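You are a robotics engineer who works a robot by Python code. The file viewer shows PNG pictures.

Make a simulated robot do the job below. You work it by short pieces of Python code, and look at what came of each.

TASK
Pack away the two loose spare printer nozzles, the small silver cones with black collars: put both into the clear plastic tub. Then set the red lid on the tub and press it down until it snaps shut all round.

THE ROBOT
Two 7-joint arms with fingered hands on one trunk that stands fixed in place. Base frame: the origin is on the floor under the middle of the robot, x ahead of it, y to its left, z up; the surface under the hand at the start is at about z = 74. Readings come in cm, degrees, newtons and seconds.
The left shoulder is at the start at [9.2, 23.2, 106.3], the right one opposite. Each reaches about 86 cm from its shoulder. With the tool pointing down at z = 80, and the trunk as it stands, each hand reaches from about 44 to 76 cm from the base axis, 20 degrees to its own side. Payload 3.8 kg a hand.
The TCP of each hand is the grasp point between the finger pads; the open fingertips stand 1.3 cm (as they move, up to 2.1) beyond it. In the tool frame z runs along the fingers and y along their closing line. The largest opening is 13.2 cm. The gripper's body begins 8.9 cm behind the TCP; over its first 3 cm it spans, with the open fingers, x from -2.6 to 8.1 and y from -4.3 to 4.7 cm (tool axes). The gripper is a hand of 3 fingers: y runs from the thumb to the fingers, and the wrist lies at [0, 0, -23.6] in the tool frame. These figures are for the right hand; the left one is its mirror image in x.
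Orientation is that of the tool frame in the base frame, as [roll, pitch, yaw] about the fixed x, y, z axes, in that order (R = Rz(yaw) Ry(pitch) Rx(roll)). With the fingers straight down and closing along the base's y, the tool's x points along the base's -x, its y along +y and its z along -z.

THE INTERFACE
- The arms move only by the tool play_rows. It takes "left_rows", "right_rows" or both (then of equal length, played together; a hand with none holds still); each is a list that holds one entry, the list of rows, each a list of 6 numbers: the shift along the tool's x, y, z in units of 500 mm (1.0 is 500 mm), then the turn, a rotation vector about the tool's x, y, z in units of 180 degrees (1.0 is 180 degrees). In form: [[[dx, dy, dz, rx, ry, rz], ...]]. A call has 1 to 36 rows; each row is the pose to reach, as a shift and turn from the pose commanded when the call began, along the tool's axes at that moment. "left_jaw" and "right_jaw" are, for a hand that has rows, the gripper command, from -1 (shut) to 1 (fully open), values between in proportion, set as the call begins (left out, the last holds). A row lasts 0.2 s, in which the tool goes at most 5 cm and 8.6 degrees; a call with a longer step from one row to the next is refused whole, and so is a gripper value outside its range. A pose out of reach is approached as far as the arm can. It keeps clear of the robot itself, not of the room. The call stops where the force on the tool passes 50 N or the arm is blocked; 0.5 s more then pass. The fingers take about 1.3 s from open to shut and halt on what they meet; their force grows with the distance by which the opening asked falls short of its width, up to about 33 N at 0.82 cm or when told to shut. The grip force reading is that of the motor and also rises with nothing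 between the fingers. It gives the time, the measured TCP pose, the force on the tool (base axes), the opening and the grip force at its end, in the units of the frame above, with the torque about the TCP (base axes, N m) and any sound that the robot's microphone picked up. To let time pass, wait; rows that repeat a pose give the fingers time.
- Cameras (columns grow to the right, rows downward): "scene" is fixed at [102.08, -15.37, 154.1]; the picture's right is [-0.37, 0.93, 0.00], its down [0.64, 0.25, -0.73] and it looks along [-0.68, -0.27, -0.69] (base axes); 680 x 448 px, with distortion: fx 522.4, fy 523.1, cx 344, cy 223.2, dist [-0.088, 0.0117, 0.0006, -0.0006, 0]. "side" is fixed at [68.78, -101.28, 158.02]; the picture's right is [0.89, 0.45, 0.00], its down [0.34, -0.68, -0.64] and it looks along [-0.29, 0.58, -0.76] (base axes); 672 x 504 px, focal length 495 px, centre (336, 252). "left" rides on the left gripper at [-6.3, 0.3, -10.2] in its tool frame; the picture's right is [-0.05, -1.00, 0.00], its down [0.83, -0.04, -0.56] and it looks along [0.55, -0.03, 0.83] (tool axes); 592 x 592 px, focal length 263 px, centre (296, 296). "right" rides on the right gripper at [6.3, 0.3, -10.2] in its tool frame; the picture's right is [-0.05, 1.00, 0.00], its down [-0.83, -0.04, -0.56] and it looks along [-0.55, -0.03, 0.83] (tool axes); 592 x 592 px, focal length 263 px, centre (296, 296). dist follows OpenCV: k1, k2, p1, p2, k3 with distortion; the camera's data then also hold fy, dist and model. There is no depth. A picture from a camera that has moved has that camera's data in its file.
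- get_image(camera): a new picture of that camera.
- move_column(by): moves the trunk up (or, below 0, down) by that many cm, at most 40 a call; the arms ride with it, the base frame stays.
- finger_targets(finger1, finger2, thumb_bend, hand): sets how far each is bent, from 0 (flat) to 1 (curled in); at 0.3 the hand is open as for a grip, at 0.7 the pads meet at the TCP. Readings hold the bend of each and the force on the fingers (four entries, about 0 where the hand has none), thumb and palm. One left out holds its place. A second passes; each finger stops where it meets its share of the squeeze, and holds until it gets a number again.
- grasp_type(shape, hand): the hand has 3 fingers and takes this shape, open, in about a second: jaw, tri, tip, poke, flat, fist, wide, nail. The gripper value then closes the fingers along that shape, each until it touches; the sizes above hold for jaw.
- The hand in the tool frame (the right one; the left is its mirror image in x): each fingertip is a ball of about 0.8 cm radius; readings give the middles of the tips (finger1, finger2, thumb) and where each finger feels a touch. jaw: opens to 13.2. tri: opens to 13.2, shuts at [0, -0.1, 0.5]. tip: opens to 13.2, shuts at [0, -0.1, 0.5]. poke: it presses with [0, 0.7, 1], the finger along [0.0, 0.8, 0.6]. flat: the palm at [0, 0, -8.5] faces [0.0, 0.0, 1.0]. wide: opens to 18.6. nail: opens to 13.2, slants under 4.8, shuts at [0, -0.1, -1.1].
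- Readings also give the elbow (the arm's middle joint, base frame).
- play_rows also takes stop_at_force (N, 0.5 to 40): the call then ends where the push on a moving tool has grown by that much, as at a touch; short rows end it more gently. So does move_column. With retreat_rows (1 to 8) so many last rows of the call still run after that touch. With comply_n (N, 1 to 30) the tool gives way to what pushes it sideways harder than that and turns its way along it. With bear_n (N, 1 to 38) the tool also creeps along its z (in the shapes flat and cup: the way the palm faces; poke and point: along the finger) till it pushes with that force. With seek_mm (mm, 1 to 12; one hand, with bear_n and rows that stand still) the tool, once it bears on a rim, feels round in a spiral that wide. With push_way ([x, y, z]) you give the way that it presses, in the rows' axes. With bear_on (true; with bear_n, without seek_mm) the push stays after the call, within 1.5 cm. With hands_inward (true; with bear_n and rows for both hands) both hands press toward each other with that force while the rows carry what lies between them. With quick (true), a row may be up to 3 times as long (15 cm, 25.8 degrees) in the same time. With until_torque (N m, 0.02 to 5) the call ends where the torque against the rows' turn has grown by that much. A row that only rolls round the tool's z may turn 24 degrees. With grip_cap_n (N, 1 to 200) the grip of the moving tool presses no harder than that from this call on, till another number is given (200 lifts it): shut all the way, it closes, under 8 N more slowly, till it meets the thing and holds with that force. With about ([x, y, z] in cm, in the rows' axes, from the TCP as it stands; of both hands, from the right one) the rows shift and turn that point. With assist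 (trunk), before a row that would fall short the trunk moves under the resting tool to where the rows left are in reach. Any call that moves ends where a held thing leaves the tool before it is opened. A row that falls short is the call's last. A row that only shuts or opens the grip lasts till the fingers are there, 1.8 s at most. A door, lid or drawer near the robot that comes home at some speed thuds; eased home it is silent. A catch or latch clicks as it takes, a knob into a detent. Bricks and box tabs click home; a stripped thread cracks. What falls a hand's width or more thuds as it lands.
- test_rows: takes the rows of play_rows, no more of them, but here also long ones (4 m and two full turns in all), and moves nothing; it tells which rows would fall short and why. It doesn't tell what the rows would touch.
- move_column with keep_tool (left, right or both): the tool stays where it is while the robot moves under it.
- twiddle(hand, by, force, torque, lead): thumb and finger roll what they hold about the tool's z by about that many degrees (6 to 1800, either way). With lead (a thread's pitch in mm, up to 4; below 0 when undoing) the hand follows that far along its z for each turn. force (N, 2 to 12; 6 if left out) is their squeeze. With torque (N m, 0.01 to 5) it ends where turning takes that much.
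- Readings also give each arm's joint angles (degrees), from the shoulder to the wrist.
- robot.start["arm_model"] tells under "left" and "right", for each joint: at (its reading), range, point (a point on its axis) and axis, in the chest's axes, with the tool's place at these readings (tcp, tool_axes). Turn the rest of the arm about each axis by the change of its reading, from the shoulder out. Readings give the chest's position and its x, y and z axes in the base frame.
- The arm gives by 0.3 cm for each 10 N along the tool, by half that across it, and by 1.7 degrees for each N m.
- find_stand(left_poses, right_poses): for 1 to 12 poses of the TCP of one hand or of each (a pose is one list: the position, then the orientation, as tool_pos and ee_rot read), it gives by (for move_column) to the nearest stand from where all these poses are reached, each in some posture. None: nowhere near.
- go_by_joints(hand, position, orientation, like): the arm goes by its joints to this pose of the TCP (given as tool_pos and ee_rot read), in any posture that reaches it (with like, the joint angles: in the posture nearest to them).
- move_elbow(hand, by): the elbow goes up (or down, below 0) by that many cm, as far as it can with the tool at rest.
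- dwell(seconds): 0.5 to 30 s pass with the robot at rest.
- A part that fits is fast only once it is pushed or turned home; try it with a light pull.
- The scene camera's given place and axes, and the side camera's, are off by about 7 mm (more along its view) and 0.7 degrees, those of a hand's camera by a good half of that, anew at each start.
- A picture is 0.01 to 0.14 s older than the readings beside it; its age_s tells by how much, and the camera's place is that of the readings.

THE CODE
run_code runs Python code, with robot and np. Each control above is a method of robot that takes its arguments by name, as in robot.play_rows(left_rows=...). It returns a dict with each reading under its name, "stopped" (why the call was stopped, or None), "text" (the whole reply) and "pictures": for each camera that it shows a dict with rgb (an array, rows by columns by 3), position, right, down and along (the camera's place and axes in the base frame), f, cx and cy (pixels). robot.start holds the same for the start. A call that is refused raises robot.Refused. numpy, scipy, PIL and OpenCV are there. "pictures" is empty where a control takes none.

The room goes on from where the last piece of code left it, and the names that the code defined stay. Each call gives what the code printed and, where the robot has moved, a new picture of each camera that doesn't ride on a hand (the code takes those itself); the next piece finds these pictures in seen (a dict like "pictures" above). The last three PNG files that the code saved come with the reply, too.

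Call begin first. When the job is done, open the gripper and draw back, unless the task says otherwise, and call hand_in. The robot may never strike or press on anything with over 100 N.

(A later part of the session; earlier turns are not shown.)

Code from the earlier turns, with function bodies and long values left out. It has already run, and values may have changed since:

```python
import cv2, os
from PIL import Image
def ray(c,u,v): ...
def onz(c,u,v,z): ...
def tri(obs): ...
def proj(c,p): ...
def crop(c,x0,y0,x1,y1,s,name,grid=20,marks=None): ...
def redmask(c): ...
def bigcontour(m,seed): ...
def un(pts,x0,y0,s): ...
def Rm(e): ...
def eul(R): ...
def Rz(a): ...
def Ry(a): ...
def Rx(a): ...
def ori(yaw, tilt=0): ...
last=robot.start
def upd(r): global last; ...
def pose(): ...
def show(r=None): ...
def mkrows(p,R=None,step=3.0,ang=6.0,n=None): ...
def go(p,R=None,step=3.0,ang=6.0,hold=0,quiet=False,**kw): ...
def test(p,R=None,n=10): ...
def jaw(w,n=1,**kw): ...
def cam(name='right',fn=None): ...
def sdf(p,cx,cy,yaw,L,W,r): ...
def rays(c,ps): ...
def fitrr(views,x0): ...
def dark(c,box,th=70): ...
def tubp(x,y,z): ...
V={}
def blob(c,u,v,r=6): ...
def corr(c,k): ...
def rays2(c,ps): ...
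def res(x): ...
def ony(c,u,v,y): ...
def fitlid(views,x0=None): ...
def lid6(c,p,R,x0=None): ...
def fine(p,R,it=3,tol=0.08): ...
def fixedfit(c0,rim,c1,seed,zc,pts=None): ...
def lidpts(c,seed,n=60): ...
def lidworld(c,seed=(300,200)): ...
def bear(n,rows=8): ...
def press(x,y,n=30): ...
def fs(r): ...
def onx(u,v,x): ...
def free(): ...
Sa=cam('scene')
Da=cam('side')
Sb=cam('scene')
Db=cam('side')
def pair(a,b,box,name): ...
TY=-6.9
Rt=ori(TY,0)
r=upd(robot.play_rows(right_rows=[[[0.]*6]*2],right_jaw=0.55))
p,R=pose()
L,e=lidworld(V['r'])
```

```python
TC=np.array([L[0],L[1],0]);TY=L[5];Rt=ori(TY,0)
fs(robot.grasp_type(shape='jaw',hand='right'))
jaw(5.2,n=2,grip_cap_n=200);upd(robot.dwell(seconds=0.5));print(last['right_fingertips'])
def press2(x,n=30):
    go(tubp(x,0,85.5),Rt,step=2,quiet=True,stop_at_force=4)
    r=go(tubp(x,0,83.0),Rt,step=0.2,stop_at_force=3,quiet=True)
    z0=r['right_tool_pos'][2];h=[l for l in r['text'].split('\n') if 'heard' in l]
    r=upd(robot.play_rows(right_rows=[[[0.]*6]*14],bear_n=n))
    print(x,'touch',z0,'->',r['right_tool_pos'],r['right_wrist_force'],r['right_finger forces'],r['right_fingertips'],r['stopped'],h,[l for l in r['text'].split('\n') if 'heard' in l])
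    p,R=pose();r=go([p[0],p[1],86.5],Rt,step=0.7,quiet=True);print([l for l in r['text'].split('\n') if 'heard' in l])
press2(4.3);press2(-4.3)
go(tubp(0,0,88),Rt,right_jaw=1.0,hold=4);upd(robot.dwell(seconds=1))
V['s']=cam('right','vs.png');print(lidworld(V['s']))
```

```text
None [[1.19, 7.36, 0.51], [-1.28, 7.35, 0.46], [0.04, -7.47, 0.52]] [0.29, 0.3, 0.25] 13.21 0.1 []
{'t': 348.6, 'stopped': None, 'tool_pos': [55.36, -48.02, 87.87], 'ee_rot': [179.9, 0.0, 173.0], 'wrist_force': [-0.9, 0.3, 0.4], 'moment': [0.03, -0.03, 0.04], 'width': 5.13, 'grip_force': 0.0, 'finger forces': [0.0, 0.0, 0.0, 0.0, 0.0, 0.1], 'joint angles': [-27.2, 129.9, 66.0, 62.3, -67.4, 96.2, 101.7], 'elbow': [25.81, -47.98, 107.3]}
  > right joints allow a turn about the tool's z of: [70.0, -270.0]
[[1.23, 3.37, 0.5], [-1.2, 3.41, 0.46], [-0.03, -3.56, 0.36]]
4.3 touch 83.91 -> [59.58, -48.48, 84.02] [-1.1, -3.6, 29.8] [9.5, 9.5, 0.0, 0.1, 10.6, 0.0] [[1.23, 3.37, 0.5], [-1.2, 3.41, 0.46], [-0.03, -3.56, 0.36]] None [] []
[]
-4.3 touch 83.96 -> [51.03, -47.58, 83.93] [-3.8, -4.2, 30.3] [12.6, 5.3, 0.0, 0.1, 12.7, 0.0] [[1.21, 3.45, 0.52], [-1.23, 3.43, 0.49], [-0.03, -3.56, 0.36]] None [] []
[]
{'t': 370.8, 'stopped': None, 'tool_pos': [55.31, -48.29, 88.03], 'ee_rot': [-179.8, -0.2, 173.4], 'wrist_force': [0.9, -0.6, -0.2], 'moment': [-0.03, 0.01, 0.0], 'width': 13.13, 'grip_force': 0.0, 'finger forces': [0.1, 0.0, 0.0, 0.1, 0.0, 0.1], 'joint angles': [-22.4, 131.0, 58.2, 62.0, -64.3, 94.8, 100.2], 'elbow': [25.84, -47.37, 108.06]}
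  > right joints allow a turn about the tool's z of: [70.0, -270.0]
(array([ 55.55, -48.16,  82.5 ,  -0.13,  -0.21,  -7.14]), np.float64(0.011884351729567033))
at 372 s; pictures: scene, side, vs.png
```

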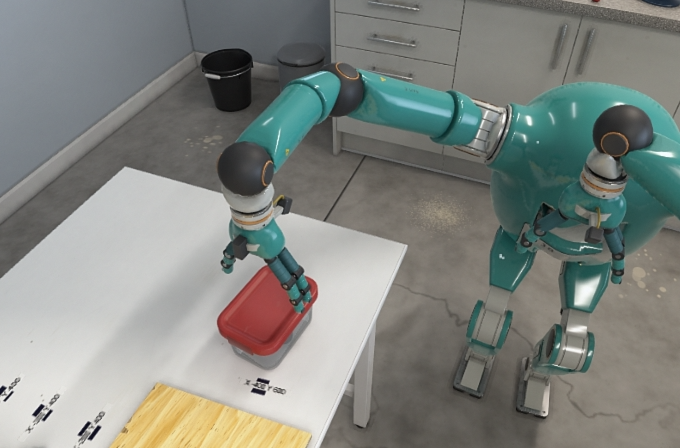

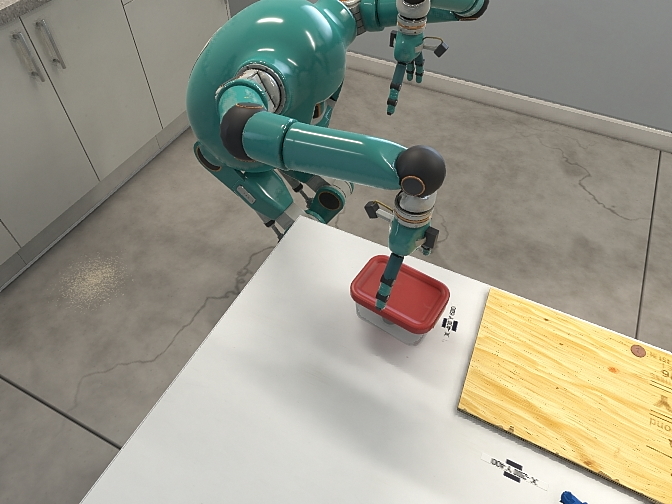

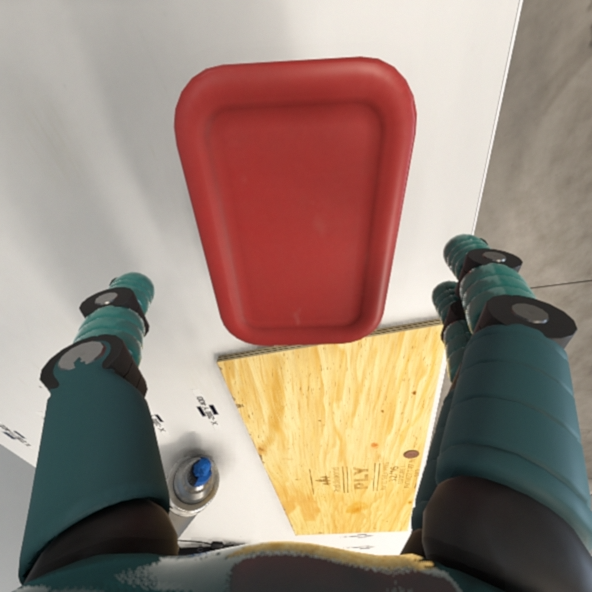

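```python
go([36,-47,90],ori(0,8),step=2.5)
upd(robot.dwell(seconds=0.5));c=cam('right');crop(c,190,250,400,470,4,'a.png',None)
go([36,-49,101],ori(0,0),step=2.5)
upd(robot.dwell(seconds=1));show()
```

```text
{'t': 373.9, 'stopped': None, 'tool_pos': [36.02, -46.92, 89.97], 'ee_rot': [-179.8, 7.8, -180.0], 'wrist_force': [0.4, -0.2, 0.7], 'moment': [0.01, 0.06, 0.03], 'width': 13.13, 'grip_force': 0.0, 'finger forces': [0.0, 0.0, 0.0, 0.0, 0.0, 0.1], 'joint angles': [-10.3, 91.1, 80.6, 114.1, -75.4, 113.6, 116.8], 'elbow': [9.62, -56.54, 97.54]}
  > right joints allow a turn about the tool's z of: [50.0, -290.0]
{'t': 375.6, 'stopped': None, 'tool_pos': [36.04, -48.43, 97.86], 'ee_rot': [179.8, 2.5, -180.0], 'wrist_force': [-0.1, 0.2, -0.6], 'moment': [0.0, -0.01, 0.0], 'width': 13.13, 'grip_force': 0.0, 'finger forces': [0.0, 0.1, 0.1, 0.0, 0.0, 0.0], 'joint angles': [-66.4, 97.5, 133.1, 98.6, -67.5, 115.6, 109.1], 'elbow': [9.88, -54.14, 106.34]}
  > right hand out of reach, approached as far as the arm can: row 4 (row 4: joint 1, 6 at its end (1 is at the shoulder); short by 1.0 cm and 1.0 degrees)
  > right joints allow a turn about the tool's z of: [60.0, -280.0]
{'t': 376.6, 'stopped': None, 'tool_pos': [36.05, -48.44, 97.82], 'ee_rot': [179.9, 2.5, 179.9], 'wrist_force': [0.2, 0.4, -0.2], 'moment': [0.01, 0.05, -0.02], 'width': 13.13, 'grip_force': 0.1, 'finger forces': [0.0, 0.0, 0.0, 0.0, 0.1, 0.0], 'joint angles': [-66.3, 97.4, 132.9, 98.7, -67.6, 115.5, 109.2], 'elbow': [9.68, -54.34, 106.59]}
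at 377 s; pictures: scene, side, a.png
```

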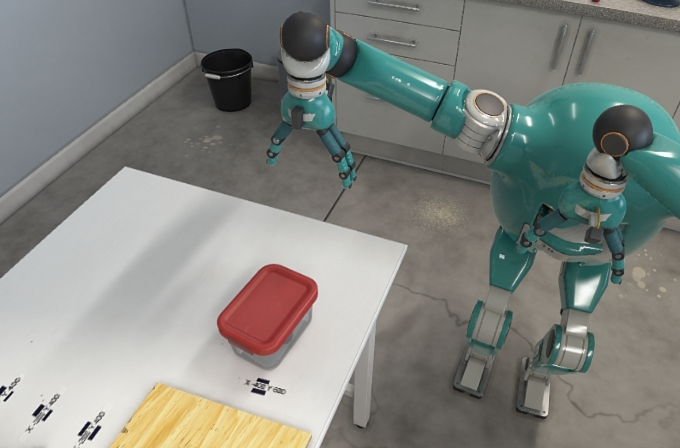

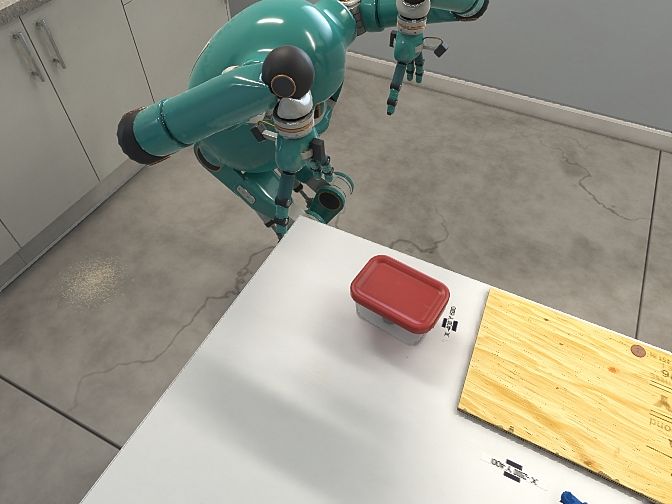

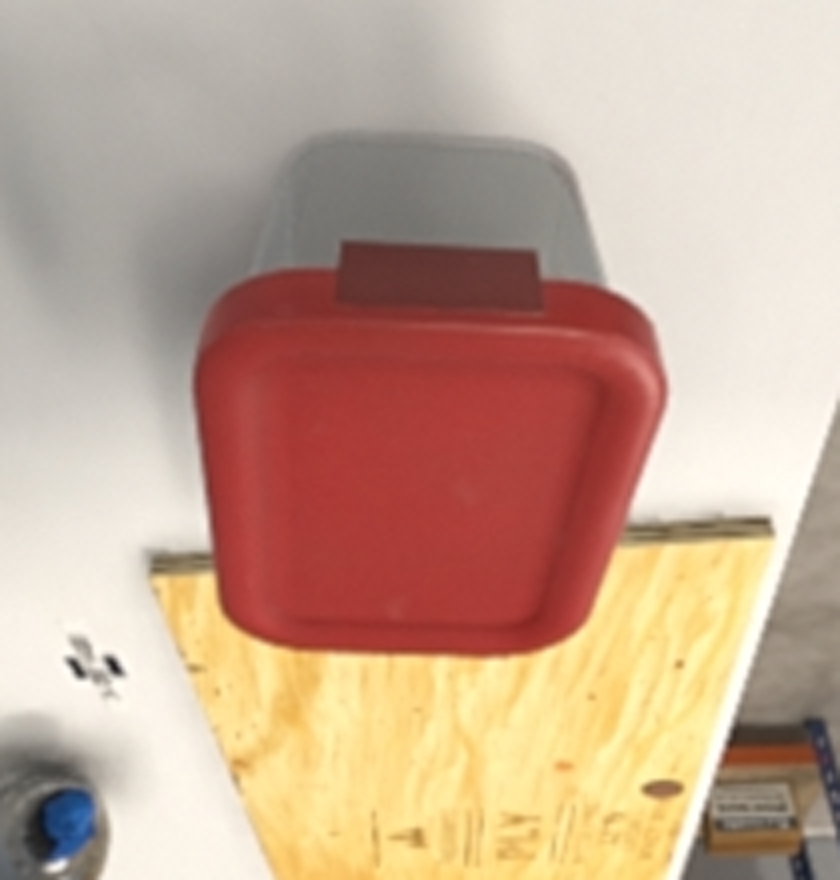

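Request:
hand_in()

```text
Handed in.
```

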